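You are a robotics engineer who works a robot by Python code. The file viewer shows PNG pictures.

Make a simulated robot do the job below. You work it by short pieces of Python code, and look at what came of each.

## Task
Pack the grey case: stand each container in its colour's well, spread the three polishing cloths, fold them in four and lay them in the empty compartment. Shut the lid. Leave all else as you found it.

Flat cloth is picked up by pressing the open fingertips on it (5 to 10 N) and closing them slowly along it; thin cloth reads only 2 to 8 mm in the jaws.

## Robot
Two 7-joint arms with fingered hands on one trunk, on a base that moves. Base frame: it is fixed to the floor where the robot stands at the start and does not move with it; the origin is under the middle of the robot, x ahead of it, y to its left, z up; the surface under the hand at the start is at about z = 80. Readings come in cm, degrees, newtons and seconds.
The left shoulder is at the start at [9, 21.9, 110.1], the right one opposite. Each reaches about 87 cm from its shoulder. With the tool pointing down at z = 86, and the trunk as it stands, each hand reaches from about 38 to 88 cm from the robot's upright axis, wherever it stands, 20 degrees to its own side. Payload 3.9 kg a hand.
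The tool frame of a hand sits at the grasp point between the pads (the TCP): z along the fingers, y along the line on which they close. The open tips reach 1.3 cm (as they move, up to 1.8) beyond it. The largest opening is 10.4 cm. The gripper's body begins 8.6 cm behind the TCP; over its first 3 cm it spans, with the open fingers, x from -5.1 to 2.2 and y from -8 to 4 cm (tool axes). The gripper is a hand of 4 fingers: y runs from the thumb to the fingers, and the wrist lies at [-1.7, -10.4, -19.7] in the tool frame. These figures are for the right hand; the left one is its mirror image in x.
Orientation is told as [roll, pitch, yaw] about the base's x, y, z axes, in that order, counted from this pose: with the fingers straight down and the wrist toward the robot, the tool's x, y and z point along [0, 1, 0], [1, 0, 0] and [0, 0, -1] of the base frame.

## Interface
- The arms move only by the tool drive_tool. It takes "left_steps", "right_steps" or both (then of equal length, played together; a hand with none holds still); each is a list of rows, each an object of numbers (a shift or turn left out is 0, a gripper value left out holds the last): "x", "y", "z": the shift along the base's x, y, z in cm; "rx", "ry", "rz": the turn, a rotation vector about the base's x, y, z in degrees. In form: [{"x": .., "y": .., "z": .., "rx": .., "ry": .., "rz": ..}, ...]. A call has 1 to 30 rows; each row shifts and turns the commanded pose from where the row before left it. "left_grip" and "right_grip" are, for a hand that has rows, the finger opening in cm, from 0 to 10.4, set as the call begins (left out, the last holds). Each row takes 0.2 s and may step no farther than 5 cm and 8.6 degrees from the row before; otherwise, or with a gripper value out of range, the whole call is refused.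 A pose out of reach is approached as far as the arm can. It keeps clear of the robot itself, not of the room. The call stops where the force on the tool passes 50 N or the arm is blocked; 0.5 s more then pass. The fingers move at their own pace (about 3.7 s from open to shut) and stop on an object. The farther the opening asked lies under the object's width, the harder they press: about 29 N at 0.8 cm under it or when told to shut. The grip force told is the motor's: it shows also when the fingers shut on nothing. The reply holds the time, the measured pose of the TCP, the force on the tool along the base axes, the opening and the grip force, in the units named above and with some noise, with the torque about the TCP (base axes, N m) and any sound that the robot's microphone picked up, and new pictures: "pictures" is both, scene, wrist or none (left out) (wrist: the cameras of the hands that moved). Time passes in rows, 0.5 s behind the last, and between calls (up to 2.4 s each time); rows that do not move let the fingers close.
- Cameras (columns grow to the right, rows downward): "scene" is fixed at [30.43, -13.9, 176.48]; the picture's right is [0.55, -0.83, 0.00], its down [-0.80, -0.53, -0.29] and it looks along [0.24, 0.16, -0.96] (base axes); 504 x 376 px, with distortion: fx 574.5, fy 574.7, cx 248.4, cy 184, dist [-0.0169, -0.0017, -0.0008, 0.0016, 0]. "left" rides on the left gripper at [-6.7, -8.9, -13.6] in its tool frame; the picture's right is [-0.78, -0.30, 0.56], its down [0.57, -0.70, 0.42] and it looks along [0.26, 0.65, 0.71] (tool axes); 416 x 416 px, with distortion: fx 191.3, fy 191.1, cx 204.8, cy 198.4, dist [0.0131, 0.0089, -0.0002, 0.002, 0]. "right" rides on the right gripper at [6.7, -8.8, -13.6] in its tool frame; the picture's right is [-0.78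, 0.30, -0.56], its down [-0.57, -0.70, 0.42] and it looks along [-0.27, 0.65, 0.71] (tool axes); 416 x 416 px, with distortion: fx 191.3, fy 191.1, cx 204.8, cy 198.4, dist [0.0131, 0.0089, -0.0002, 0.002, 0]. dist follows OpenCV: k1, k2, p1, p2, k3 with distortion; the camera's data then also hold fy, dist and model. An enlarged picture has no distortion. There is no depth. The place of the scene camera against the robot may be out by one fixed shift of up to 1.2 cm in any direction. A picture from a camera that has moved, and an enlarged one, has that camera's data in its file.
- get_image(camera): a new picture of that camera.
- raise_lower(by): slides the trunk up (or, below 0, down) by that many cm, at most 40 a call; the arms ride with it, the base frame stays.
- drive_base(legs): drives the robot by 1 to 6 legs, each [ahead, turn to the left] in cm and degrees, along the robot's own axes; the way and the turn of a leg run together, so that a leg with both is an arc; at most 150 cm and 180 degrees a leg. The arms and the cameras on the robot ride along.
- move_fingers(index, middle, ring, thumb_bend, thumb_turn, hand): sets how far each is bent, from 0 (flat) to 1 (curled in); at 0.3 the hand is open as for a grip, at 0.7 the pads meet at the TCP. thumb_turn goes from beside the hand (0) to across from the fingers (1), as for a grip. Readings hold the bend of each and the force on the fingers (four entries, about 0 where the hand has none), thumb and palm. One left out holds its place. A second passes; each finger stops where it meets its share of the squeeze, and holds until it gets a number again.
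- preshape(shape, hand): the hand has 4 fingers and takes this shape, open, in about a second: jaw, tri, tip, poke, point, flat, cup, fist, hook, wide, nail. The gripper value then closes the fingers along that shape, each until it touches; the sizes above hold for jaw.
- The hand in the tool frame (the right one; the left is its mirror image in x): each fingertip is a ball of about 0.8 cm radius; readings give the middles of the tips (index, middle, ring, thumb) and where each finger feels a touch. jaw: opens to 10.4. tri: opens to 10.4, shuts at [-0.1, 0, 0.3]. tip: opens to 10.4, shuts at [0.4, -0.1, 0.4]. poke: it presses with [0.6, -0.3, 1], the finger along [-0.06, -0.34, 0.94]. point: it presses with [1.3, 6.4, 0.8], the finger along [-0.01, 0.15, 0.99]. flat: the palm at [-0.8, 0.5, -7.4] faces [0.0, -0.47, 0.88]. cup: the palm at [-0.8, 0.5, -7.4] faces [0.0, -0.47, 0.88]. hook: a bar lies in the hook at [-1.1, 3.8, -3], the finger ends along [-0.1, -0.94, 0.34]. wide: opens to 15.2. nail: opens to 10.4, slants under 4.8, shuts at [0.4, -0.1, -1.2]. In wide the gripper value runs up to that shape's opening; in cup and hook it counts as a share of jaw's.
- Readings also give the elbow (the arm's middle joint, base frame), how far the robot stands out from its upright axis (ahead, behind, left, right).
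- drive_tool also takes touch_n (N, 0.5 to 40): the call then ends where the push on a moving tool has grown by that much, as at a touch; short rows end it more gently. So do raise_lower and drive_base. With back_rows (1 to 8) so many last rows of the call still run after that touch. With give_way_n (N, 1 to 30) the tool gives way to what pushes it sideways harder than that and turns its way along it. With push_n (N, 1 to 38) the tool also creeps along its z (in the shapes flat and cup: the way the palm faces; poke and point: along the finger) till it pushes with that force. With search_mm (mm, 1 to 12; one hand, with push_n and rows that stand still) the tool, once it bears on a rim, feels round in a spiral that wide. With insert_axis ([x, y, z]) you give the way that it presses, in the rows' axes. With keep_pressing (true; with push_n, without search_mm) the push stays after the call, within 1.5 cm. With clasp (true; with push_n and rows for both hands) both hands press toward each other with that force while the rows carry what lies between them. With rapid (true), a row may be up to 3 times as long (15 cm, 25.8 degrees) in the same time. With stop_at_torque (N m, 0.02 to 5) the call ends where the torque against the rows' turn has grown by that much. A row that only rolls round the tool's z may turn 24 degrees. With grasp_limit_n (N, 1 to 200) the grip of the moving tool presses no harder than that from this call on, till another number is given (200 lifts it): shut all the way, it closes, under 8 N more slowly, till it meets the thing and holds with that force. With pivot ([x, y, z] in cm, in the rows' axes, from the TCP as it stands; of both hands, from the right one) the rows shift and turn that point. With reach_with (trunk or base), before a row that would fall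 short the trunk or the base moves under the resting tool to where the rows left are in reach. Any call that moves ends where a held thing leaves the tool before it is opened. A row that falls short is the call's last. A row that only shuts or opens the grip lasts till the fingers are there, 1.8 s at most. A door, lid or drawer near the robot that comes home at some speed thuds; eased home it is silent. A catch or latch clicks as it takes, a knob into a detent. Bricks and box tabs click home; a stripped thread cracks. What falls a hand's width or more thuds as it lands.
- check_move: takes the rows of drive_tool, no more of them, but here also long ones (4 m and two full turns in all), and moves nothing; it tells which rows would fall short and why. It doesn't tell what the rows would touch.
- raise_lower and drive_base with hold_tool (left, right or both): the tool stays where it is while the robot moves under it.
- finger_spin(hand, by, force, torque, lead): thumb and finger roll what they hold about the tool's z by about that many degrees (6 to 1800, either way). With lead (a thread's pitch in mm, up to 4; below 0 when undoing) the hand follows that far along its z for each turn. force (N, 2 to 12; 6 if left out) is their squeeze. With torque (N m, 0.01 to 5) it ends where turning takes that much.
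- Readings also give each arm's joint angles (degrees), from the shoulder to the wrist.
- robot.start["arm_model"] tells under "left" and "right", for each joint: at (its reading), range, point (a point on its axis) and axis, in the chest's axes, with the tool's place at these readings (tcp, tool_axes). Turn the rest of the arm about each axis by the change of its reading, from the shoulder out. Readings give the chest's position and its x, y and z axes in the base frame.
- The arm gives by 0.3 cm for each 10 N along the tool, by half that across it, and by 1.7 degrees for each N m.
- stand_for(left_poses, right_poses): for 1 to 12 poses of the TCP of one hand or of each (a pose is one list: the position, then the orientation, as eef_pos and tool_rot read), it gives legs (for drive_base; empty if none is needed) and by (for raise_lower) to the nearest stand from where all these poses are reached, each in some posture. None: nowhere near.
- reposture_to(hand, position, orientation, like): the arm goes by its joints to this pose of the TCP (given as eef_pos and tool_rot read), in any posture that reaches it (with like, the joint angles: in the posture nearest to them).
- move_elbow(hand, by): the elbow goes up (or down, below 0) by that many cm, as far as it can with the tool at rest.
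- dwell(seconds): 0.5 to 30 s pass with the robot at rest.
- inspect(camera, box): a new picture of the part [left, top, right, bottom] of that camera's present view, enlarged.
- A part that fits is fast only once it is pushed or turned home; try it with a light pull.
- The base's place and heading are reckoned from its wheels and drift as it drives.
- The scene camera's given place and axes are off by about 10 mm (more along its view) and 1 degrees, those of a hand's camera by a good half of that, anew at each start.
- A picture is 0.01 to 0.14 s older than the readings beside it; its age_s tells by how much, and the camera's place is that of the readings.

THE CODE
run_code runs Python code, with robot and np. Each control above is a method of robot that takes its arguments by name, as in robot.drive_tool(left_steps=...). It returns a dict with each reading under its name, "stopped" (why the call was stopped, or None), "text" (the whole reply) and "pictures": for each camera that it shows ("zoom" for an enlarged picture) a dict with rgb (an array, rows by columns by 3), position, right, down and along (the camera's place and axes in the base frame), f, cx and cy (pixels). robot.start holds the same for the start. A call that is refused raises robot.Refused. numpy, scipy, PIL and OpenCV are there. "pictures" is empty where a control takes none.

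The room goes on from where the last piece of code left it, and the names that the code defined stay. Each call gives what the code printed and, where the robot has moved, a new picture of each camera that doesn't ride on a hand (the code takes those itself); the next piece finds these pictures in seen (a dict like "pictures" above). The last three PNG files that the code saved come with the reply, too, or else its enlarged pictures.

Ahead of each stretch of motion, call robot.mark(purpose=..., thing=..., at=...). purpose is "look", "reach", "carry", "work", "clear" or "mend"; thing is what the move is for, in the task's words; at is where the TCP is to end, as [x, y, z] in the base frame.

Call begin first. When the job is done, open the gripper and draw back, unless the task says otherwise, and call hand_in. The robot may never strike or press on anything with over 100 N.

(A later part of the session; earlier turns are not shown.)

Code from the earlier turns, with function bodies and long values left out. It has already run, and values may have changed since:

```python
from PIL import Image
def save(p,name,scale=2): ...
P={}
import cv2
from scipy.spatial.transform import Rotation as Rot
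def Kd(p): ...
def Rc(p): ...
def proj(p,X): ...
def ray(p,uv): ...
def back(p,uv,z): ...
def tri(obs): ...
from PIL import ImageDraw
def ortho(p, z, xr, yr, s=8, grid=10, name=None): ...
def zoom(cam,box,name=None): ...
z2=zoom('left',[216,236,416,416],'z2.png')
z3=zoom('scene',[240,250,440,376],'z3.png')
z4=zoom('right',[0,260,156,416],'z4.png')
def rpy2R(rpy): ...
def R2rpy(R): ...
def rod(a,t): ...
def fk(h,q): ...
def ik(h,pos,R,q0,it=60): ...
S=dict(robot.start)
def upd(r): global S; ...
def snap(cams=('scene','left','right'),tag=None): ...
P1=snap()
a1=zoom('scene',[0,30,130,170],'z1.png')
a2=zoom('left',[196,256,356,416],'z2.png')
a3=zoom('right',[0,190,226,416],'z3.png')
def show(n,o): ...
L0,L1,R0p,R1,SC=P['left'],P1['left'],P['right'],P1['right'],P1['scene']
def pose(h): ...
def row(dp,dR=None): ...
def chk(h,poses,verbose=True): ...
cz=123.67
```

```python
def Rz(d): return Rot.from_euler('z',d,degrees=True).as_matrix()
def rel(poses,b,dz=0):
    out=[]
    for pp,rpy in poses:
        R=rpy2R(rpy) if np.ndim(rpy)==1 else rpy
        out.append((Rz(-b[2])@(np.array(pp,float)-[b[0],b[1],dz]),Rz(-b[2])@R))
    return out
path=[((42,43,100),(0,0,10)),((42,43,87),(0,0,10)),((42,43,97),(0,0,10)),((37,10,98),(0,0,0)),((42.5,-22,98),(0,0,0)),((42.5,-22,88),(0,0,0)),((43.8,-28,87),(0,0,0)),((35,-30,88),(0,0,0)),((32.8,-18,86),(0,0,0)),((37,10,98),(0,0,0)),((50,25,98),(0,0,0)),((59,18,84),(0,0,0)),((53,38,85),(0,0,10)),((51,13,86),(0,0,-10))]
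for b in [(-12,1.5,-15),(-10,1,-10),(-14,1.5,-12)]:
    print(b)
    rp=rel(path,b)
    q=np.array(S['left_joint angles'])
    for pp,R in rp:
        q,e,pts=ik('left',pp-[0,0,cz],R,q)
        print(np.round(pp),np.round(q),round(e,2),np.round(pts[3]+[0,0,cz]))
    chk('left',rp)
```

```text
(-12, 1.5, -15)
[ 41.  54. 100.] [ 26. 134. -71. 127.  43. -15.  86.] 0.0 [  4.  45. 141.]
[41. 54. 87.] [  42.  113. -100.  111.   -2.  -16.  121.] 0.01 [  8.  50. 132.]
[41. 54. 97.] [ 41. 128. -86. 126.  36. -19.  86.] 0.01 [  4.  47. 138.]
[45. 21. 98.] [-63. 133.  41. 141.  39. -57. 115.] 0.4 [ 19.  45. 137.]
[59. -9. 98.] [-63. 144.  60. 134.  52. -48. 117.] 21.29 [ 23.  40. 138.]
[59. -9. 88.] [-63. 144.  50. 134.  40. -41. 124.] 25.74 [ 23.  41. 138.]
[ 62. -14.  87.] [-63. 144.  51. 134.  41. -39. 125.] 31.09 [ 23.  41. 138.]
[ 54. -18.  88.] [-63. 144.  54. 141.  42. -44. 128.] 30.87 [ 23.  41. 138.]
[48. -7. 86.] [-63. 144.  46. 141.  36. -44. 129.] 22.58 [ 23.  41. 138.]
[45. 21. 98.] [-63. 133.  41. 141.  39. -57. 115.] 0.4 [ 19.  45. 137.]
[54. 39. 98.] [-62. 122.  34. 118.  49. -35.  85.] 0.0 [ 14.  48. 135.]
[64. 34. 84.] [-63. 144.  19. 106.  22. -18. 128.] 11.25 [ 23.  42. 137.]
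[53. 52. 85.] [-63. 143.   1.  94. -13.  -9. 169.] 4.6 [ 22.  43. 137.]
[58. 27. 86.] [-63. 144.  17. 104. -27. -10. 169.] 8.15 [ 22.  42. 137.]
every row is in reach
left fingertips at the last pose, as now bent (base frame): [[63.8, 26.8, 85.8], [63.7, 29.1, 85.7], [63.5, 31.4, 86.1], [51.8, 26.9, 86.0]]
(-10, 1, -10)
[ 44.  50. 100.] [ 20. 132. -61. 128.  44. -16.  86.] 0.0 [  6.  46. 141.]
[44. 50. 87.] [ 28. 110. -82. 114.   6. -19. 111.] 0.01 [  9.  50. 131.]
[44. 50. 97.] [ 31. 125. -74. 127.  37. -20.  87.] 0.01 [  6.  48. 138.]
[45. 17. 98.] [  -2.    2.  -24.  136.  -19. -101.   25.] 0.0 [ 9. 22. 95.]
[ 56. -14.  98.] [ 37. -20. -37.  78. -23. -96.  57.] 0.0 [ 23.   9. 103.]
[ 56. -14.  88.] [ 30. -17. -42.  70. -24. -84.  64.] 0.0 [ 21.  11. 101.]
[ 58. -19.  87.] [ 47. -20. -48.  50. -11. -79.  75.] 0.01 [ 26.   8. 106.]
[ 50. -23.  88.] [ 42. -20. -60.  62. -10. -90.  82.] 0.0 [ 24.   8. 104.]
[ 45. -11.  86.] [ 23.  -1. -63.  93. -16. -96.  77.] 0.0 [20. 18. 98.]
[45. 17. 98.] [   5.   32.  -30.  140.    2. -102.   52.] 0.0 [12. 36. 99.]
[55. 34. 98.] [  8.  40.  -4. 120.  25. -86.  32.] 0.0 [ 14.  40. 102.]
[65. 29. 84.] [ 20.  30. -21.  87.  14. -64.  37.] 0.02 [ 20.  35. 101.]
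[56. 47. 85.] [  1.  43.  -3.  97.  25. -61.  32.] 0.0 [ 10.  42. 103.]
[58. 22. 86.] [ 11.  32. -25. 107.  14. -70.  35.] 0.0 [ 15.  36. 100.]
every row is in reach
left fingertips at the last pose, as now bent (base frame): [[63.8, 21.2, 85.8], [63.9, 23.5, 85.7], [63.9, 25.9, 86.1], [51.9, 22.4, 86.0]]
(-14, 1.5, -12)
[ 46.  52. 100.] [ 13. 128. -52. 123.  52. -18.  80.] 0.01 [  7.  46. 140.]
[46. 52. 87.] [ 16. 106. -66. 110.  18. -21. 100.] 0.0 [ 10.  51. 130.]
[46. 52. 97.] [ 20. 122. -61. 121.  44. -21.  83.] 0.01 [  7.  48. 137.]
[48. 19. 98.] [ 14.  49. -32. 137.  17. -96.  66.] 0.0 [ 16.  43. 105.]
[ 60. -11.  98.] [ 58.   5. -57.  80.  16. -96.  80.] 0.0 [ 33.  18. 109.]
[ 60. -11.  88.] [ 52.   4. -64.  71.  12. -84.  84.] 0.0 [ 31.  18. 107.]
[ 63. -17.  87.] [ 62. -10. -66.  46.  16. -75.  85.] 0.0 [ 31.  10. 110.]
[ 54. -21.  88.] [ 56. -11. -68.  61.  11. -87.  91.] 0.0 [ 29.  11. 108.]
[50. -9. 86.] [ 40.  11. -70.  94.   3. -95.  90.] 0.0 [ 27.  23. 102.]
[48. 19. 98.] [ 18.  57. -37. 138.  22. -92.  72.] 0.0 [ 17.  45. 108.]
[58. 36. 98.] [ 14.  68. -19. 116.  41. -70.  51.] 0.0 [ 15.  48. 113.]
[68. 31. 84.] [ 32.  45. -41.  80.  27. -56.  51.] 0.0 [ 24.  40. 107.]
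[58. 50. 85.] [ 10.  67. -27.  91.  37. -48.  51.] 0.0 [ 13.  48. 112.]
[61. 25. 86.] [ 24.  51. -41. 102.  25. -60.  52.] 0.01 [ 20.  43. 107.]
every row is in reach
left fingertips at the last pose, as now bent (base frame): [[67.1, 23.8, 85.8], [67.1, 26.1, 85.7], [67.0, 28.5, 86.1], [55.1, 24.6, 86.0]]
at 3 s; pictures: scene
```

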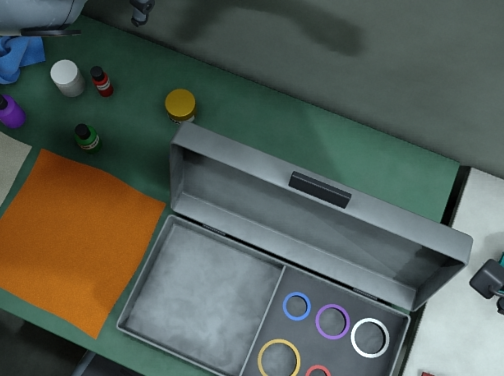

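```python
robot.mark(purpose='reach',thing='containers',at=[48.4,-0.2,124.4])
r=upd(robot.drive_base(legs=[[-12,-15]]))
print(r['text'])
P2=snap()
for c in P2:
    print(c,P2[c]['position']); save(P2[c],c+'.png')
```

```text
time: 4.6
left_eef_pos: [48.59, 0.49, 124.42]
left_tool_rot: [-0.3, 0.1, -14.6]
left_ft_force: [0.2, 0.2, -0.7]
left_wrist_torque: [-0.05, -0.02, -0.02]
left_width: 10.37
left_finger_force: 0.0
left_shape: jaw
left_bend: [0.3, 0.3, 0.3, 0.3, 0.98]
left_finger forces: [0.0, 0.0, 0.0, 0.0, 0.1, 0.0]
left_fingertips: [[-1.16, 5.94, 0.3], [1.09, 5.96, 0.37], [3.44, 6.0, 0.07], [0.06, -5.94, 0.11]]
left_joint angles: [74.4, 62.1, -41.2, 114.2, 68.2, -96.5, 60.8]
left_elbow: [28.02, 33.81, 127.2]
right_eef_pos: [32.58, -42.73, 121.86]
right_tool_rot: [0.2, -0.3, -14.5]
right_ft_force: [-0.4, 0.5, 0.5]
right_wrist_torque: [-0.07, -0.02, -0.03]
right_width: 10.37
right_finger_force: 0.0
right_shape: jaw
right_bend: [0.3, 0.3, 0.3, 0.3, 0.98]
right_finger forces: [0.0, 0.1, 0.0, 0.0, 0.0, 0.0]
right_fingertips: [[1.27, 5.85, 0.28], [-1.11, 6.01, 0.4], [-3.51, 5.99, -0.01], [-0.01, -6.01, 0.13]]
right_joint angles: [39.7, 86.4, -7.7, 101.1, -98.4, 84.9, -156.9]
right_elbow: [-7.28, -51.01, 126.0]
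trunk travel left (down, up): [-68.9, 25.1]
robot x, y, heading: [-11.54, 1.64, -14.2]
stands out: [67.0, 24.0, 49.0, 56.0]
chest position: [-11.78, 1.45, 123.66]
chest axes: [[0.9689, -0.2473, -0.0007], [0.2473, 0.9689, -0.0002], [0.0007, 0.0, 1.0]]
scene [ 30.43 -13.9  176.48]
left [ 38.28  -3.67 138.17]
right [ 25.61 -34.02 135.4 ]
at 5 s; pictures: scene, scene.png, left.png, right.png
```

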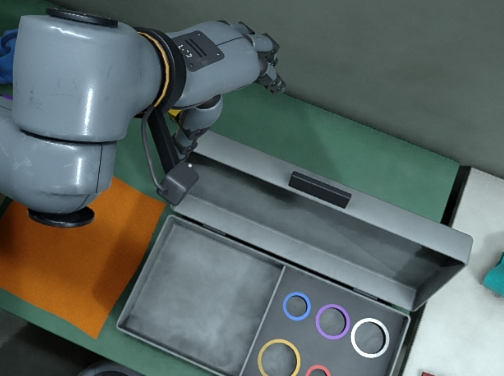

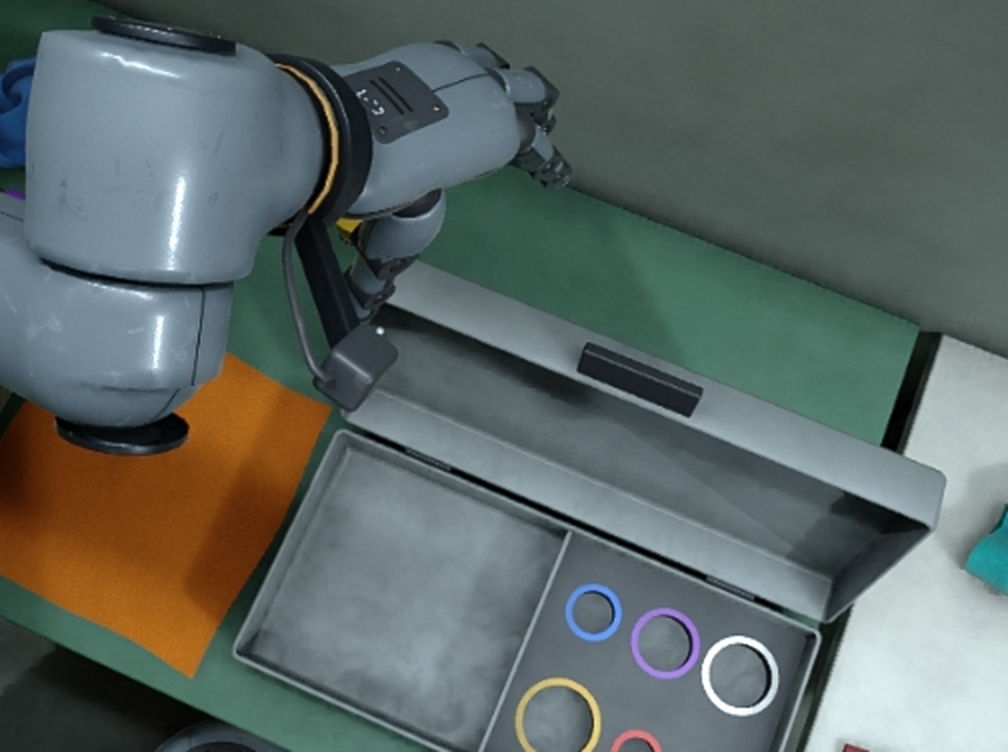

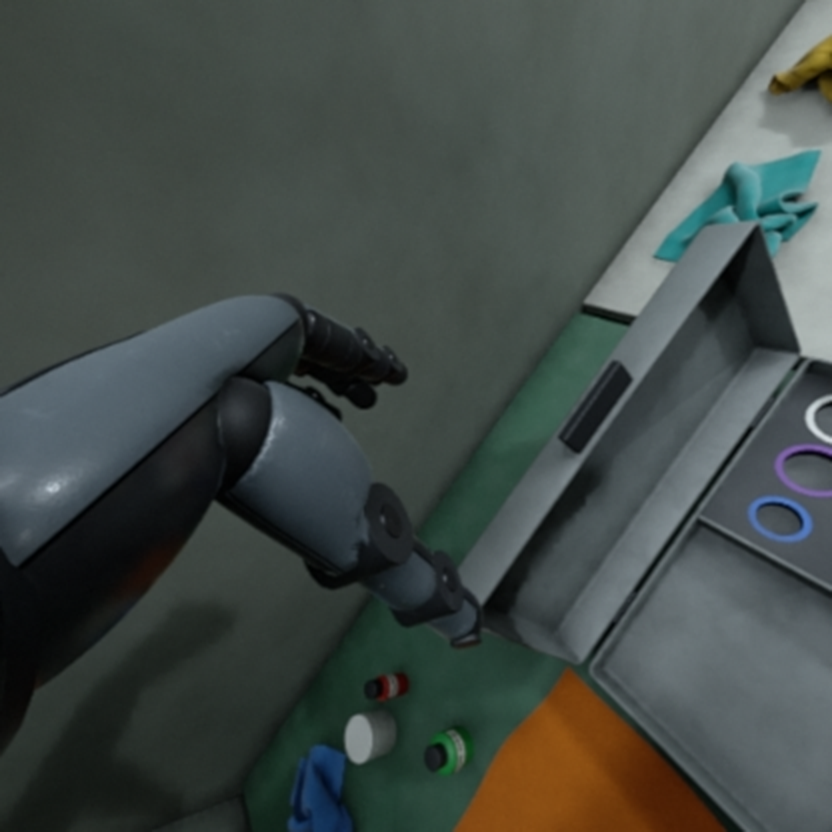

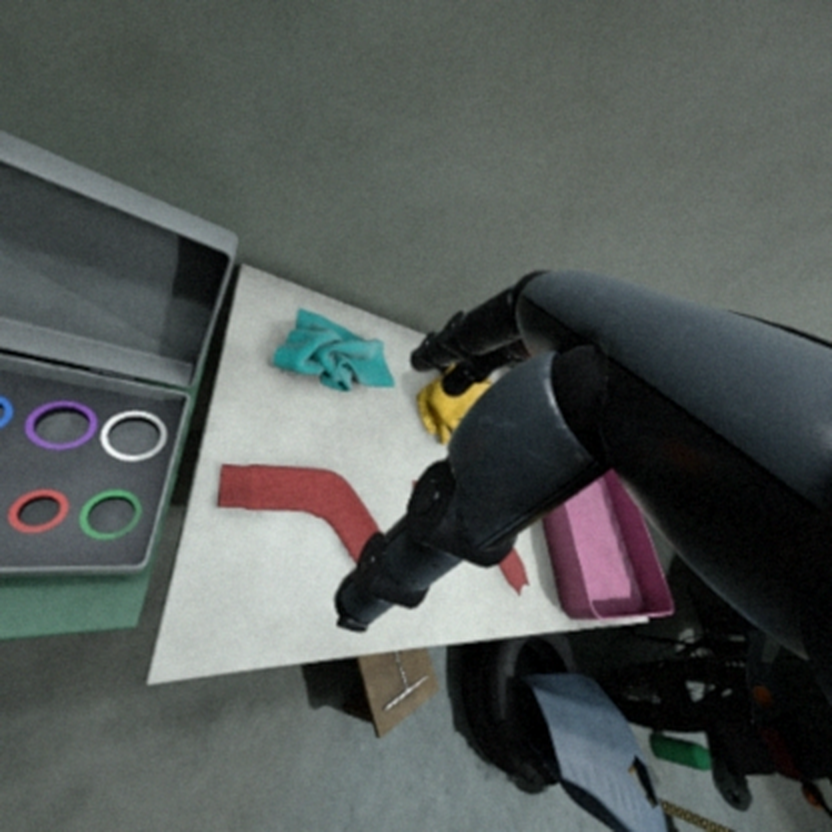

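```python
b1=zoom('right',[0,160,140,300],'z1.png')
b2=zoom('left',[276,160,416,300],'z2.png')
b3=zoom('left',[140,300,300,416],'z3.png')
b4=zoom('scene',[230,240,430,376])
b5=zoom('left',[260,90,416,246])
b6=zoom('right',[40,90,160,210])
```

```text
at 5 s; pictures: z1.png, z2.png, z3.png
```

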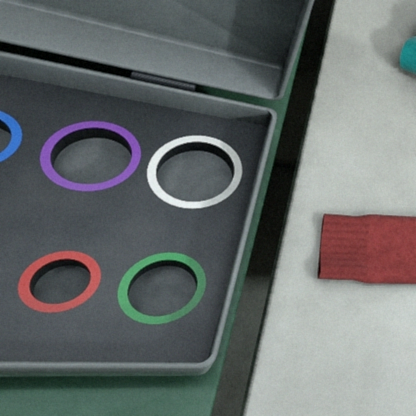

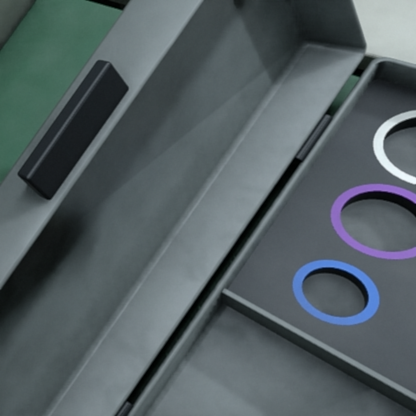

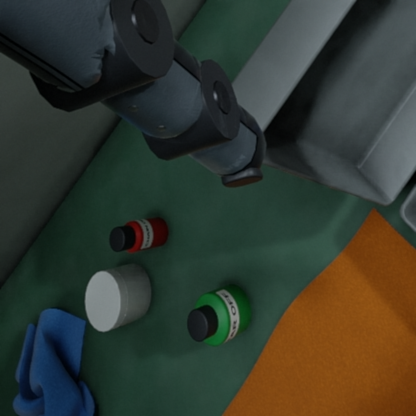

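```python
def chest():
    return np.array(S['chest position'],float), np.array(S['chest axes'],float).T
def ikw(h,p,R,q0):
    c,C=chest()
    q,e,pts=ik(h,C.T@(np.array(p,float)-c),C.T@R,q0)
    return q,e,pts@C.T+c
def fkw(h,q):
    c,C=chest();p,R,pts,axs=fk(h,q)
    return C@p+c,C@R,pts@C.T+c
print(fkw('left',S['left_joint angles'])[0],S['left_eef_pos'])
for tgt,yaw in [((40,-58,110),35),((42,-58,112),25),((40,-58,112),45)]:
    for q0 in ([30,70,-50,105,40,-80,60],[20,60,-30,105,40,-80,30]):
        q,e,pts=ikw('right',tgt,rpy2R([0,0,yaw]),q0)
        print(tgt,yaw,np.round(q),round(e,2),np.round(pts[3]))
qa=np.array(S['right_joint angles']);q,e,pts=ikw('right',(40,-58,112),rpy2R([0,0,35]),[30,70,-50,105,40,-80,60])
for t in np.linspace(0,1,11):
    p,R,pts=fkw('right',qa+(q-qa)*t);print(np.round(p),np.round(R[:,2],2),np.round(pts[5]))
```

```text
[ 48.49667338   0.45977874 124.45906492] [48.59, 0.49, 124.42]
(40, -58, 110) 35 [ 58.  71. -35.  63. 105. -80. -47.] 0.0 [  2. -49. 124.]
(40, -58, 110) 35 [ 52.  64. -18.  63.  92. -87. -46.] 0.0 [  3. -48. 121.]
(42, -58, 112) 25 [ 60.  71. -35.  65.  99. -77. -35.] 0.0 [  2. -49. 124.]
(42, -58, 112) 25 [ 54.  63. -18.  64.  86. -85. -35.] 0.0 [  4. -48. 121.]
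(40, -58, 112) 45 [ 65.  67. -35.  52. 105. -90. -59.] 0.02 [  5. -48. 125.]
(40, -58, 112) 45 [ 61.  62. -21.  52.  94. -95. -58.] 0.02 [  6. -47. 123.]
[ 33. -43. 122.] [ 0.01  0.   -1.  ] [ 22. -42. 141.]
[ 36. -35. 128.] [ 0.2   0.5  -0.84] [ 22. -43. 143.]
[ 39. -32. 139.] [ 0.33  0.86 -0.4 ] [ 23. -46. 144.]
[ 41. -36. 149.] [0.39 0.9  0.19] [ 23. -49. 145.]
[ 42. -45. 157.] [0.43 0.58 0.7 ] [ 24. -52. 145.]
[ 43. -58. 157.] [0.46 0.02 0.89] [ 25. -56. 145.]
[ 45. -69. 151.] [ 0.49 -0.54  0.68] [ 26. -59. 143.]
[ 46. -75. 139.] [ 0.48 -0.86  0.18] [ 28. -62. 141.]
[ 45. -74. 126.] [ 0.4  -0.82 -0.41] [ 29. -64. 138.]
[ 44. -68. 116.] [ 0.24 -0.47 -0.85] [ 31. -65. 135.]
[ 40. -58. 112.] [ 0. -0. -1.] [ 32. -65. 132.]
at 5 s; pictures: none, as the robot has not moved
```

```python
robot.mark(purpose='clear',thing='wells of the grey case',at=[40,-56,112])
q,e,pts=ikw('right',(40,-56,112),rpy2R([0,0,25]),[30,70,-50,105,40,-80,60])
try:
    r=upd(robot.reposture_to(hand='right',position=[40,-56,112],orientation=[0,0,25],like=[float(x) for x in q]))
    print(r['text'])
except robot.Refused as ex: print('refused',ex)
```

```text
time: 10.0
left_eef_pos: [48.55, 0.45, 124.44]
left_tool_rot: [-0.3, 0.1, -14.7]
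left_ft_force: [0.1, -0.1, -0.1]
left_wrist_torque: [0.02, 0.01, 0.0]
left_width: 10.37
left_finger_force: 0.0
left_shape: jaw
left_bend: [0.3, 0.3, 0.3, 0.3, 0.98]
left_finger forces: [0.1, 0.0, 0.0, 0.1, 0.1, 0.0]
left_fingertips: [[-1.16, 5.94, 0.3], [1.09, 5.96, 0.37], [3.44, 6.0, 0.07], [0.06, -5.94, 0.11]]
left_joint angles: [74.4, 62.1, -41.2, 114.1, 68.2, -96.5, 60.8]
left_elbow: [28.0, 33.71, 127.1]
right_eef_pos: [40.01, -56.06, 111.98]
right_tool_rot: [0.2, -0.2, 24.9]
right_ft_force: [-0.3, 0.0, 0.3]
right_wrist_torque: [0.0, -0.03, -0.02]
right_width: 10.37
right_finger_force: 0.0
right_shape: jaw
right_bend: [0.3, 0.3, 0.3, 0.3, 0.98]
right_finger forces: [0.0, 0.0, 0.1, 0.1, 0.0, 0.1]
right_fingertips: [[1.27, 5.85, 0.28], [-1.11, 6.01, 0.4], [-3.51, 5.99, -0.01], [-0.01, -6.01, 0.13]]
right_joint angles: [51.7, 74.9, -29.2, 75.8, 99.9, -75.6, -30.0]
right_elbow: [-0.9, -49.99, 123.48]
trunk travel left (down, up): [-68.9, 25.1]
robot x, y, heading: [-11.53, 1.64, -14.2]
stands out: [72.0, 24.0, 49.0, 56.0]
chest position: [-11.82, 1.43, 123.62]
chest axes: [[0.9688, -0.2477, -0.0003], [0.2477, 0.9688, 0.0001], [0.0003, -0.0001, 1.0]]
at 10 s; pictures: scene
```

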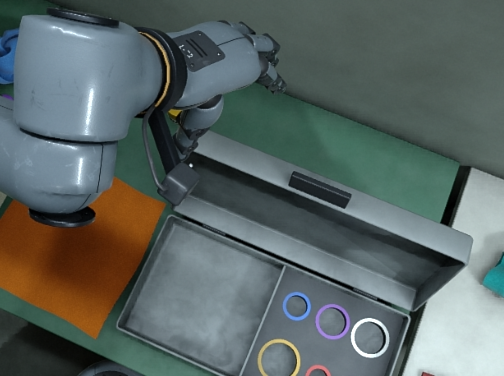

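```python
from scipy.spatial.transform import Slerp
def toR(o): return rpy2R(o) if np.ndim(o)==1 else np.array(o)
def densify(start,vias,blend=6.0):
    # polyline with rounded corners -> dense arrays of positions and a key parameter for orientation
    Ps=[np.array(start[0],float)]+[np.array(v[0],float) for v in vias]
    Rs=[start[1]]
    for v in vias: Rs.append(Rs[-1] if v[1] is None else toR(v[1]))
    n=len(Ps);pts=[np.r_[Ps[0],0]]
    K=[np.r_[Ps[i],i] for i in range(n)]
    cur=K[0]
    for i in range(1,n):
        if i<n-1:
            b=vias[i-1][2] if len(vias[i-1])>2 else blend
            l1=np.linalg.norm(Ps[i]-Ps[i-1])+1e-9;l2=np.linalg.norm(Ps[i+1]-Ps[i])+1e-9
            A=K[i]+(K[i-1]-K[i])*min(b/l1,0.5 if i>1 else 0.9);B=K[i]+(K[i+1]-K[i])*min(b/l2,0.5 if i<n-2 else 0.9)
            for t in np.linspace(0,1,30)[1:]: pts.append(cur+(A-cur)*t)
            for t in np.linspace(0,1,30)[1:]: pts.append((1-t)**2*A+2*t*(1-t)*K[i]+t*t*B)
            cur=B
        else:
            for t in np.linspace(0,1,30)[1:]: pts.append(cur+(K[i]-cur)*t)
    pts=np.array(pts)
    sl=Slerp(np.arange(n),Rot.from_matrix(np.array(Rs)))
    return pts,sl
def costs(pts,sl,v,w):
    rr=sl(pts[:,3].clip(0,pts[-1,3]));da=np.degrees((rr[1:]*rr[:-1].inv()).magnitude())
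    dl=np.linalg.norm(np.diff(pts[:,:3],axis=0),axis=1)
    return np.r_[0,np.cumsum(np.maximum(dl/v,da/w)+1e-9)]
def profile(N,ramp=2.0):
    t=np.arange(N)+0.5
    wv=np.minimum(1,np.minimum(t,N-t)/ramp+0.1)
    return np.r_[0,np.cumsum(wv)]/wv.sum()
def nrows(C,ramp=2.0):
    N=1
    while np.diff(profile(N,ramp)).max()*C>1: N+=1
    return max(N,2)
def sample(pts,sl,c,s):
    k=np.stack([np.interp(s*c[-1],c,pts[:,j]) for j in range(4)],1)
    return k[:,:3],sl(k[:,3].clip(0,pts[-1,3])).as_matrix()
def rows_of(Pp,Rr): return [row(Pp[i+1]-Pp[i],Rr[i+1]@Rr[i].T) for i in range(len(Pp)-1)]
def plan(left=None,right=None,v=4.5,w=7.5,blend=6.0,N=None):
    D={}
    for h,vi in (('left',left),('right',right)):
        if vi:
            pts,sl=densify(pose(h),vi,blend);D[h]=(pts,sl,costs(pts,sl,v,w))
    if N is None: N=max(nrows(d[2][-1]) for d in D.values())
    s=profile(N)
    return {h+'_steps':rows_of(*sample(*d,s)) for h,d in D.items()}
def brief(r,hands=('left','right')):
    print('t',r.get('time'),'stopped:',r['stopped'])
    for h in hands:
        print(' ',h,r[h+'_eef_pos'],r[h+'_tool_rot'],'F',r[h+'_ft_force'],'w',r[h+'_width'],'g',r[h+'_finger_force'],'ff',r[h+'_finger forces'],'q',np.round(r[h+'_joint angles']).astype(int).tolist())
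    known=('time','left_','right_','trunk travel','robot x','stands out','chest')
    for l in r['text'].split('\n'):
        if l and not l.startswith(known): print('  >',l)
def go(left=None,right=None,v=4.5,w=7.5,blend=6.0,hold=0,check=True,N=None,**kw):
    st=plan(left,right,v,w,blend,N)
    for k in st: st[k]=st[k]+[{'x':0.0}]*hold
    n=len(next(iter(st.values())))
    if check and n<=30:
        t=robot.check_move(**st)['text']
        if 'fall short' in t: print(t); raise RuntimeError('short')
    for i in range(0,n,30):
        r=upd(robot.drive_tool(**{k:x[i:i+30] for k,x in st.items()},**kw))
        if r['stopped']: break
    brief(r,[h for h,x in (('left',left),('right',right)) if x])
    return r
P3={'right':snap(['right'])['right']}
c1=zoom('right',[0,170,170,340],'z1.png')
robot.mark(purpose='reach',thing='purple container',at=[38,32,108])
go(left=[((40,18,117),(0,0,0)),((38,32,108),(0,0,10))],blend=10)
P3.update(snap(['left','scene']))
save(P3['left'],'left.png');save(P3['right'],'right.png')
```

```text
t 13.5 stopped: None
  left [37.95, 32.02, 107.99] [0.0, -0.1, 9.8] F [0.1, -0.3, -0.2] w 10.37 g 0.0 ff [0.0, 0.1, 0.1, 0.0, 0.1, 0.1] q [-63, 82, 57, 144, 59, -66, 63]
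  > left joints allow a turn about the tool's z of: [230.0, -110.0]
at 14 s; pictures: scene, z1.png, left.png, right.png
```

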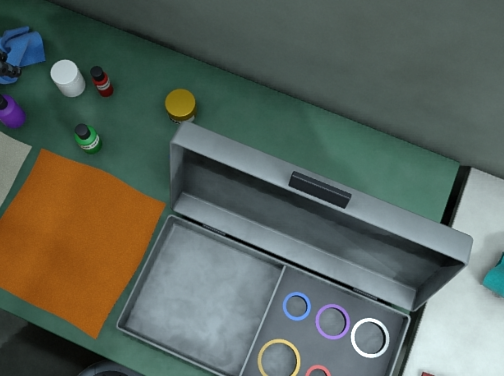

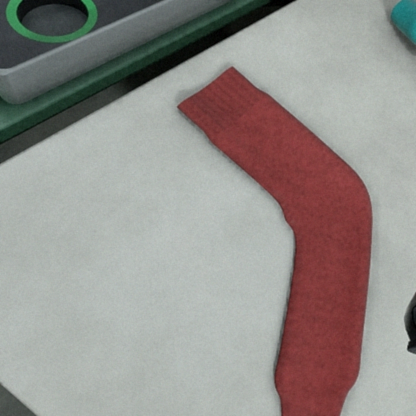

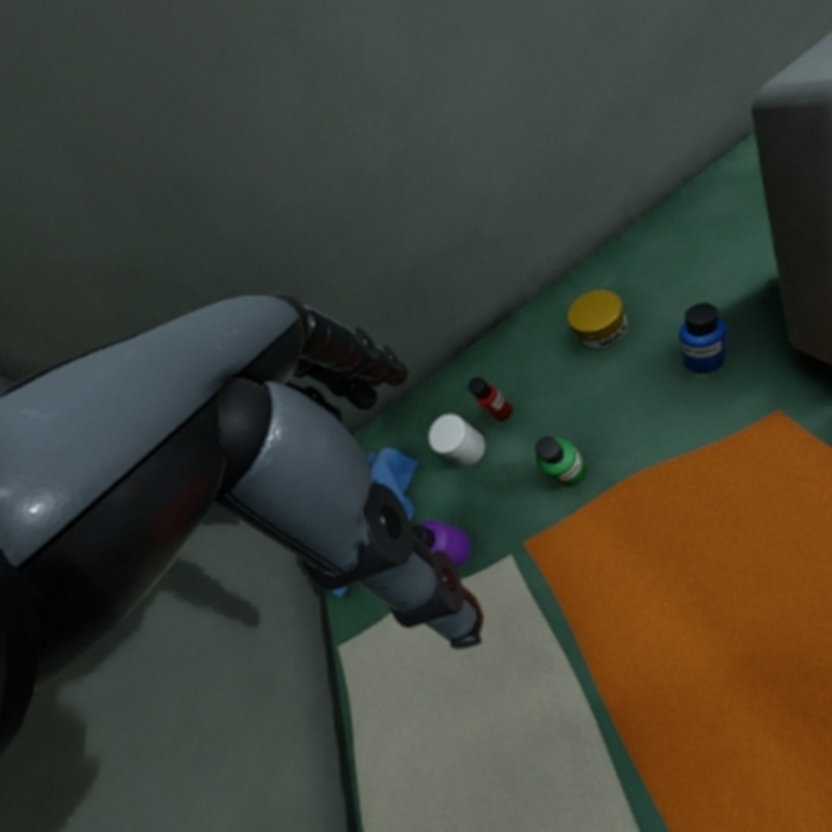

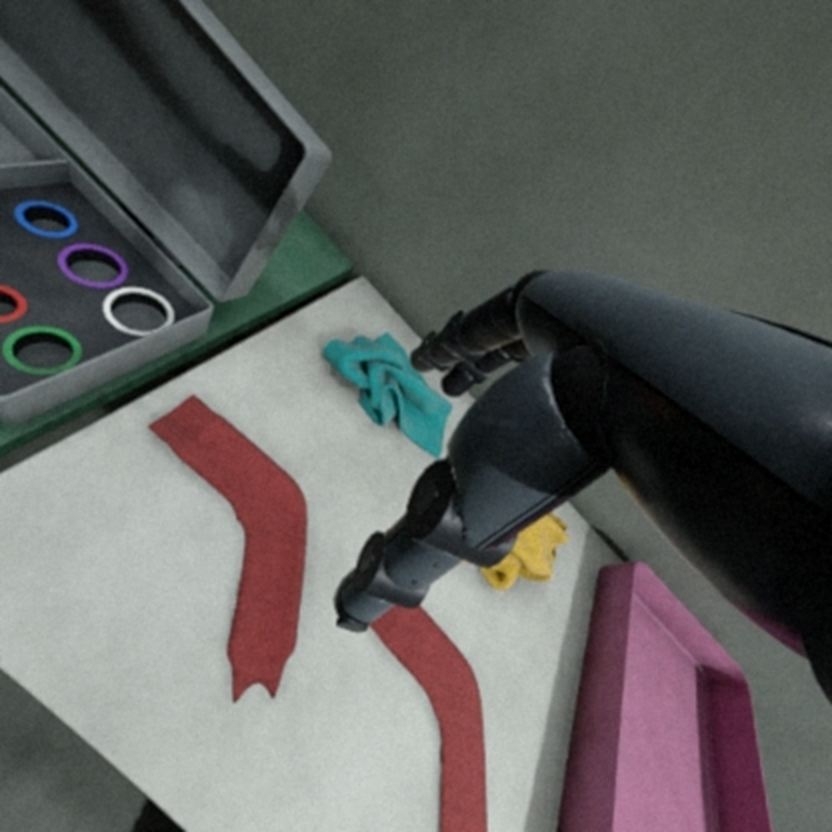

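```python
d1=zoom('left',[195,170,315,290],'z1.png')
d2=zoom('left',[276,110,416,250],'z2.png')
d3=zoom('right',[0,70,130,200],'z3.png')
d4=zoom('scene',[0,30,210,170])
d5=zoom('scene',[100,110,260,230])
```

```text
at 14 s; pictures: z1.png, z2.png, z3.png
```

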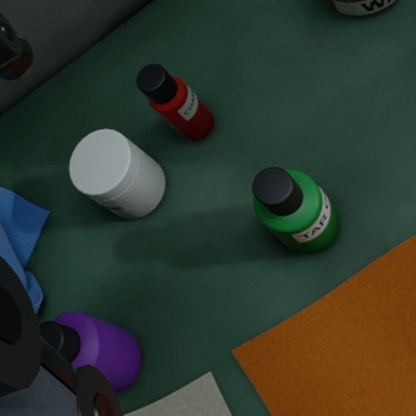

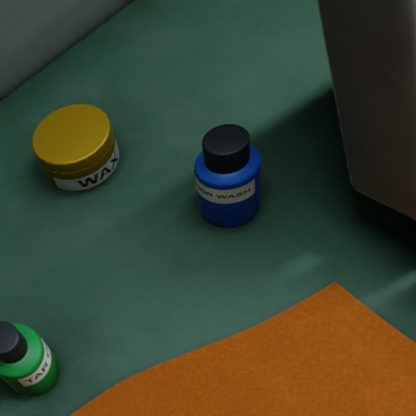

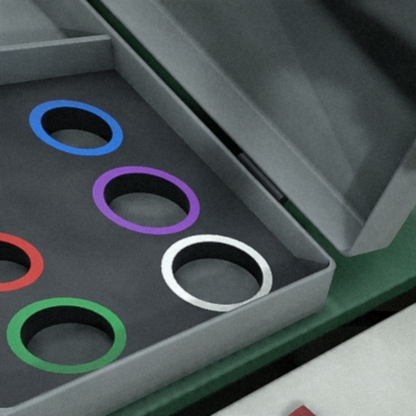

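```python
from scipy.optimize import least_squares
def fitcirc(Q):
    A=np.c_[2*Q,np.ones(len(Q))];s=np.linalg.lstsq(A,(Q**2).sum(1),rcond=None)[0]
    return s[:2],np.sqrt(s[2]+s[0]**2+s[1]**2)
def ringmask(p,col):
    im=cv2.GaussianBlur(np.asarray(p['rgb']).astype('uint8'),(3,3),0);hsv=cv2.cvtColor(im,cv2.COLOR_RGB2HSV).astype(int)
    H,Sa,V=hsv[...,0]*2,hsv[...,1],hsv[...,2]
    if col=='white': return (V>150)&(Sa<50)
    lo,hi={'blue':(200,240),'purple':(250,295),'green':(115,160),'yellow':(25,60),'red':(345,375)}[col]
    return ((((H-lo)%360)<=(hi-lo)))&(Sa>75)&(V>85)
def ring(p,col,seed,z=82):
    m=ringmask(p,col).astype('uint8')
    cs,hier=cv2.findContours(m,cv2.RETR_CCOMP,cv2.CHAIN_APPROX_NONE)
    best=None
    for i,c in enumerate(cs):
        if hier[0][i][3]>=0 and len(c)>40 and cv2.pointPolygonTest(c,seed,False)>0: best=i
    if best is None: print('no ring',col);return None
    ci,ri=fitcirc(back(p,cs[best][:,0,:],z)[:,:2]);co,ro=fitcirc(back(p,cs[hier[0][best][3]][:,0,:],z)[:,:2])
    uv=proj(p,np.r_[ci,z])[0]
    print(col,np.round(ci,2),round(ri,2),np.round(co,2),round(ro,2))
    return uv
OBS=[]
def add(name,p,cam,stand,uv,sig=1.5):
    if uv is not None: OBS.append((name,p,cam,stand,np.array(uv,float),sig))
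for p,cam,st,L in [(z3,'scene',1,dict(blue=(143,195),purple=(233,234),white=(327,275))),(b4,'scene',1,{}),(z4,'right',0,dict(white=(173,203))),(a3,'right',0,dict(white=(113,258),purple=(41,244),green=(55,376))),(b1,'right',1,dict(purple=(90,156),white=(194,171),red=(60,281),green=(162,288))),(b2,'left',1,dict(blue=(336,292))),(d3,'right',1,dict(blue=(76,127),purple=(146,199),white=(217,271),green=(66,335)))]:
    print(cam,st)
    for col,seed in L.items(): add('ring_'+col,p,cam,st,ring(p,col,seed),1.0)
save(d4,'z1.png',2);save(d5,'z2.png',2);save(b5,'z3.png',2)
```

```text
scene 1
blue [ 41.57 -15.89] 1.68 [ 41.55 -15.9 ] 2.32
purple [ 42.63 -21.98] 2.23 [ 42.65 -21.99] 2.75
white [ 43.79 -28.3 ] 2.56 [ 43.76 -28.24] 3.02
scene 1
right 0
no ring white
right 0
white [ 44.17 -28.07] 2.66 [ 44.13 -27.96] 3.07
purple [ 43.03 -21.55] 2.27 [ 43.03 -21.55] 2.81
green [ 35.08 -29.85] 2.04 [ 35.11 -29.77] 2.57
right 1
purple [ 44.01 -21.28] 2.29 [ 44.03 -21.28] 2.88
white [ 45.18 -27.79] 2.64 [ 45.14 -27.74] 3.11
red [ 35.06 -23.93] 1.51 [ 35.06 -23.93] 2.06
green [ 36.06 -29.62] 2.05 [ 36.08 -29.57] 2.55
left 1
blue [ 41.26 -16.93] 1.71 [ 41.26 -16.92] 2.34
right 1
blue [ 42.94 -13.87] 1.76 [ 42.92 -13.92] 2.43
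purple [ 44.04 -20.25] 2.31 [ 44.05 -20.26] 2.93
white [ 45.21 -26.82] 2.67 [ 45.17 -26.73] 3.12
green [ 36.02 -28.71] 2.06 [ 36.02 -28.69] 2.62
at 14 s; pictures: z1.png, z2.png, z3.png
```

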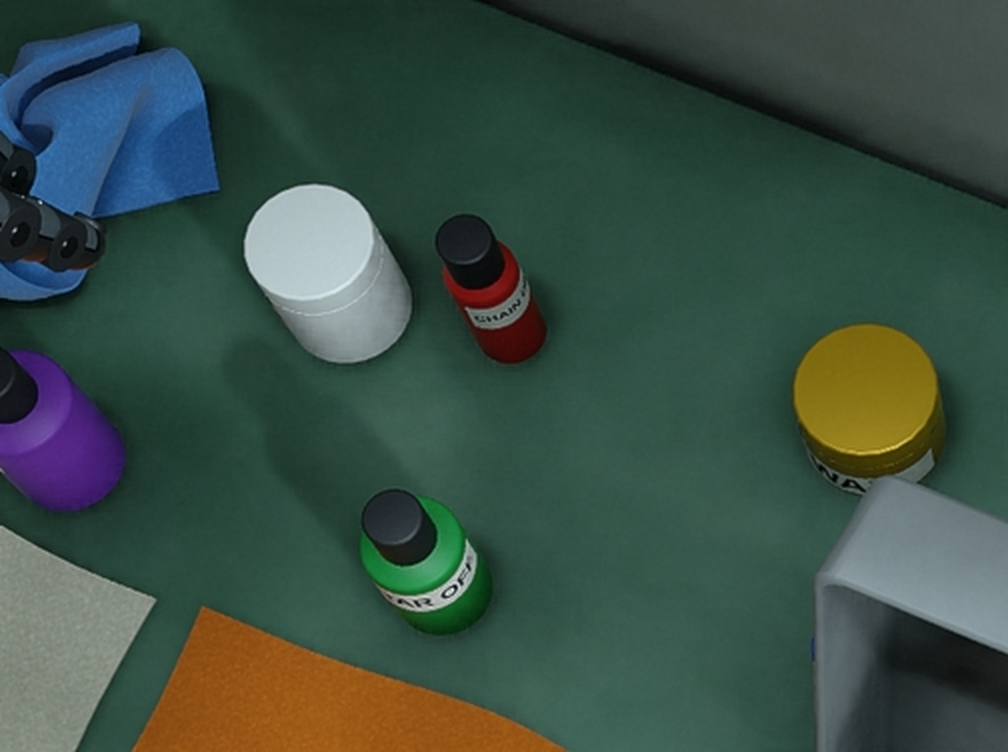

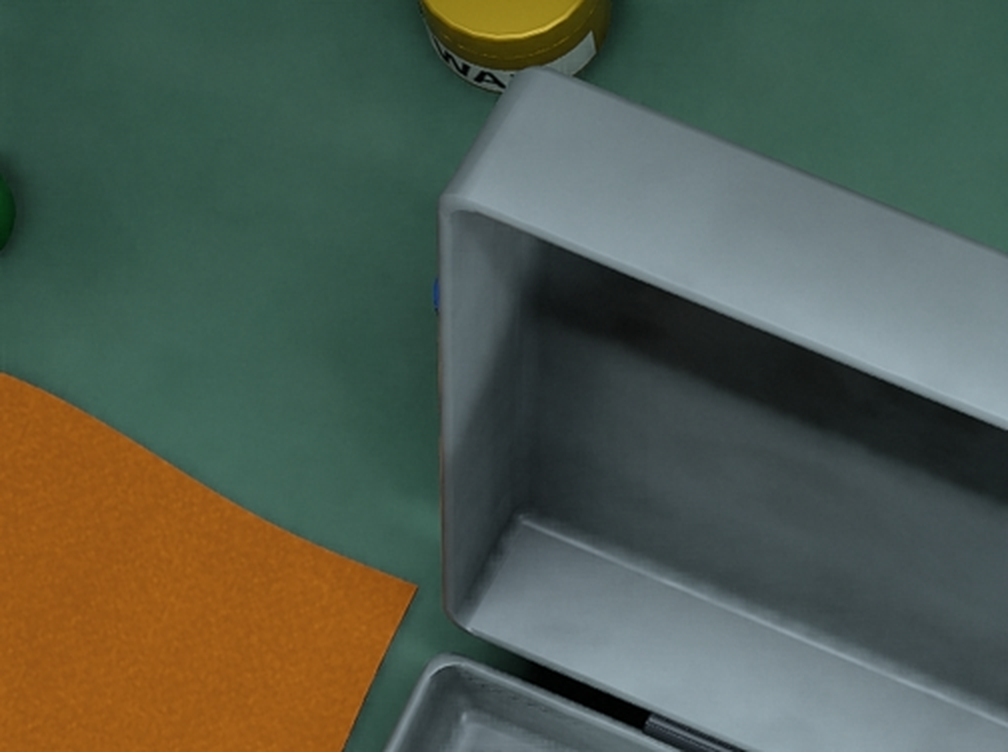

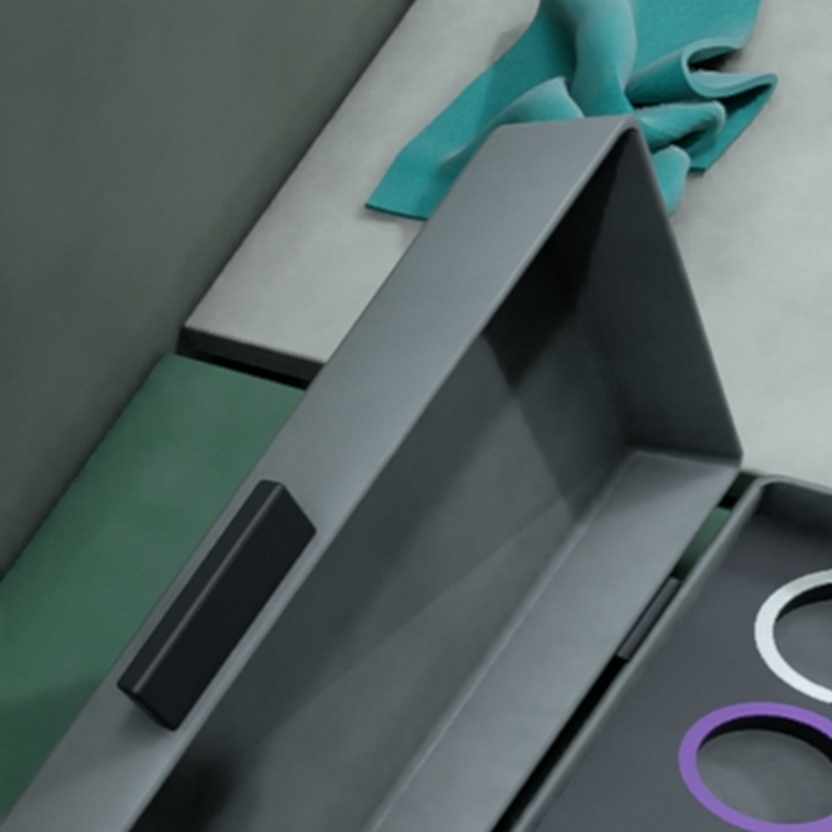

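```python
h2=lambda u,v:((u+.5)/2-.5,(v+.5)/2-.5)
for n,p,cam,st,uv in [
 ('or_fr',d5,'scene',1,h2(417,586)),('or_fr',z2,'left',0,(303,323)),('or_fr',b3,'left',1,(375,208)),('or_fr',d2,'left',1,(336,282)),
 ('or_fl',d4,'scene',1,h2(202,606)),('or_fl',d1,'left',1,(231,351)),
 ('wh_fr',d4,'scene',1,h2(156,599)),('wh_fr',d1,'left',1,(211,372)),
 ('bl_c',d4,'scene',1,h2(219,190)),('bl_c',a2,'left',0,(28,262)),('bl_c',b3,'left',1,(85,319)),('bl_c',d1,'left',1,(49,211)),
 ('yellow',d4,'scene',1,h2(866,388)),('yellow',z2,'left',0,(86,138)),('yellow',a2,'left',0,(214,92)),('yellow',d2,'left',1,(71.5,135)),
 ('green',d4,'scene',1,h2(392,517)),('green',z2,'left',0,(41,395)),('green',a2,'left',0,(188.5,326)),('green',b3,'left',1,(198,325)),('green',d1,'left',1,(272.5,185.5)),
 ('white',d4,'scene',1,h2(309,242)),('white',a2,'left',0,(62.5,257)),('white',b3,'left',1,(102.5,301)),('white',d1,'left',1,(100,162)),
 ('red',d4,'scene',1,h2(465,239)),('red',a2,'left',0,(93,203)),('red',b3,'left',1,(117,239)),('red',d1,'left',1,(151,78.5)),
 ('blue',d2,'left',1,(226,139)),('blue',a2,'left',0,(330,168)),
 ('purple',a1,'scene',1,(19,187)),('purple',d1,'left',1,(50,336)),
 ('tab_r',SC,'scene',1,(920/2,325/2)),('tab_r',a3,'right',0,(265,22)),('tab_r',b5,'left',1,h2(167,352)),('tab_r',L1,'left',0,(812/2,273/2)),
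 ('wtab',SC,'scene',1,(941/2,334/2)),('wtab',a3,'right',0,(277,24)),('wtab',b5,'left',1,h2(184,326)),('wtab',P3['right'],'right',1,h2(362,276)),('wtab',P2['right'],'right',1,h2(242,263)),
 ('sock',z4,'right',0,(344,256)),('sock',a3,'right',0,(200,287)),('sock',b1,'right',1,(324,214)),('sock',c1,'right',1,(232,66)),('sock',z3,'scene',1,(460,361)),
 ('sock2',z4,'right',0,(313,394)),('sock2',a3,'right',0,(183,352)),('sock2',b1,'right',1,(319,278)),('sock2',c1,'right',1,(178,106)),
 ]: add(n,p,cam,st,uv,1.5)
add('ring_white',z4,'right',0,(174.5,201),2)
CAL={c:np.zeros(6) for c in ('scene','left','right')}
def cor(p,cam,cal=None,od=None):
    cal=CAL[cam] if cal is None else cal
    q=dict(p);R=Rc(p)
    pos=np.array(p['position'])+R.T@cal[:3]
    R=Rot.from_rotvec(cal[3:],degrees=True).as_matrix().T@R
    if od is not None:
        Q=Rz(od[2]);pos=Q@pos+[od[0],od[1],0];R=R@Q.T
    q.update(position=pos,right=R[0],down=R[1],along=R[2]);return q
def bundle(OBS,cur=1,extra=None,verbose=True):
    names=sorted({o[0] for o in OBS});names=[n for n in names if sum(o[0]==n for o in OBS)>1]
    O=[o for o in OBS if o[0] in names]
    stands=sorted({o[3] for o in O if o[2]!='scene'}-{cur})
    views={};
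    for o in O:
        if o[2]!='scene': views.setdefault(tuple(np.round(o[1]['position'],0)),len(views))
    X0=np.array([tri([(o[1],o[4]) for o in O if o[0]==n])[0] for n in names])
    ns=len(stands);nv=len(views)
    def unpack(x): return dict(zip(('scene','left','right'),x[:18].reshape(3,6))),dict(zip(stands,x[18:18+3*ns].reshape(-1,3))),x[18+3*ns:18+3*ns+6*nv].reshape(-1,6),dict(zip(names,x[18+3*ns+6*nv:].reshape(-1,3)))
    def f(x):
        cal,od,vw,X=unpack(x);r=[]
        for n,p,cam,st,uv,sg in O:
            c=cal[cam] if cam=='scene' else cal[cam]+vw[views[tuple(np.round(p['position'],0))]]
            q=cor(p,cam,c,od.get(st) if cam!='scene' else None)
            sg2=sg if 'dist' not in p else sg*0.6
            r+=list((proj(q,X[n])[0]-uv)/sg2)
        r+=list(cal['scene']/[1,1,1.5,1,1,1])
        for c in ('left','right'): r+=list(cal[c]/[.4,.4,.5,.5,.5,.5])
        for s_ in stands: r+=list(od[s_]/[1,1,1])
        r+=list((vw/[.12,.12,.12,.15,.15,.15]).ravel())
        if extra: r+=list(extra(X))
        return np.array(r)
    x0=np.r_[np.zeros(18+3*ns+6*nv),X0.ravel()]
    s=least_squares(f,x0,loss='soft_l1',f_scale=1.5)
    cal,od,vw,X=unpack(s.x)
    cov=np.linalg.pinv(s.jac.T@s.jac);sd=unpack(np.sqrt(np.diag(cov)))
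    if verbose:
        for c in cal: print(c,np.round(cal[c],2))
        print('odo',od)
        for n in names: print(n,np.round(X[n],2),np.round(sd[3][n],2))
        rr=f(s.x)[:2*len(O)].reshape(-1,2)
        for o,e in zip(O,rr):
            if np.linalg.norm(e)>2: print('big',o[0],o[2],o[3],np.round(e,1))
    return cal,od,X
def ex1(X):
    zs=[X[n][2] for n in X if n.startswith('ring_')];zt=[X[n][2] for n in ('or_fr','or_fl','wh_fr','bl_c')]
    return list((np.array(zs)-np.mean(zs))/0.05)+list((np.array(zt)-np.mean(zt))/0.15)+[(X['tab_r'][2]+0.2-np.mean(zt))/0.2]
cal,od,X=bundle(OBS,extra=ex1)
```

```text
scene [-0.13 -0.48 -0.28  0.01  0.24 -0.17]
left [-0.56 -0.12  0.14 -0.32 -0.68 -0.09]
right [-0.12  0.24  0.21 -0.17 -0.09 -0.32]
odo {0: array([ 0.22115862, -0.16854058,  0.30829673])}
bl_c [54.5  47.5  80.48] [0.48 0.56 0.54]
blue [51.69 13.93 88.18] [0.37 0.36 0.52]
green [46.13 29.77 87.42] [0.39 0.41 0.5 ]
or_fl [40.52 36.87 80.47] [0.4  0.47 0.55]
or_fr [44.56 12.26 80.46] [0.34 0.34 0.52]
purple [42.18 44.18 89.01] [0.47 0.65 0.82]
red [56.01 34.19 87.79] [0.44 0.45 0.53]
ring_blue [ 41.96 -15.87  83.34] [0.29 0.28 0.51]
ring_green [ 35.41 -30.    83.33] [0.28 0.27 0.5 ]
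ring_purple [ 43.05 -21.92  83.33] [0.28 0.28 0.51]
ring_white [ 44.19 -28.19  83.34] [0.28 0.27 0.5 ]
sock [ 44.59 -38.19  81.24] [0.29 0.29 0.55]
sock2 [ 39.18 -39.75  81.42] [0.29 0.29 0.53]
tab_r [ 79.48 -27.01  80.33] [0.47 0.39 0.55]
wh_fr [39.75 38.47 80.46] [0.41 0.48 0.55]
white [53.33 40.06 85.66] [0.45 0.49 0.56]
wtab [ 79.7  -28.85  80.87] [0.5  0.35 0.68]
yellow [60.34 19.91 84.22] [0.42 0.39 0.54]
at 14 s; pictures: none, as the robot has not moved
```

```python
CAL.update(cal);OD=od
def circ(c,r,z,n=48):
    t=np.linspace(0,2*np.pi,n);return np.c_[c[0]+r*np.cos(t),c[1]+r*np.sin(t),np.full(n,z)]
def overlay(p,curves,name=None,s=2,gain=1.0):
    im=Image.fromarray((np.asarray(p['rgb']).astype(float)*gain).clip(0,255).astype('uint8'));im=im.resize((im.width*s,im.height*s),Image.LANCZOS);D=ImageDraw.Draw(im)
    for C in curves:
        col=(255,255,0)
        if isinstance(C,tuple): C,col=C
        uv=(proj(p,C)+.5)*s-.5
        uv=uv[np.isfinite(uv).all(1)]
        if len(uv)==1: u,v=uv[0];D.line([(u-5,v),(u+5,v)],fill=col);D.line([(u,v-5),(u,v+5)],fill=col)
        elif len(uv)>1: D.line([tuple(x) for x in uv],fill=col)
    if name: im.save(name)
    return im
ZT=80.3
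CT={'yellow':dict(r=2.65,rc=2.65,hb=0),'white':dict(r=2.4,rc=2.4,hb=0),'green':dict(r=1.9,rc=1.1,hb=2.3),'red':dict(r=1.35,rc=1.05,hb=2.3),'blue':dict(r=1.55,rc=1.1,hb=2.3),'purple':dict(r=2.1,rc=1.1,hb=2.3)}
def cyl(n,c=None):
    d=CT[n];c=X[n] if c is None else c
    return [circ(c,d['rc'],c[2]),circ(c,d['r'],c[2]-d['hb']),circ(c,d['r'],c[2]-(X[n][2]-ZT))]
cur=sum([cyl(n) for n in CT],[])
overlay(cor(d1,'left'),cur,'z1.png',gain=1.5);overlay(cor(d2,'left'),cur,'z2.png',gain=1.5);overlay(cor(a1,'scene'),cur,'z3.png',gain=1.5)
```

```text
at 14 s; pictures: z1.png, z2.png, z3.png
```

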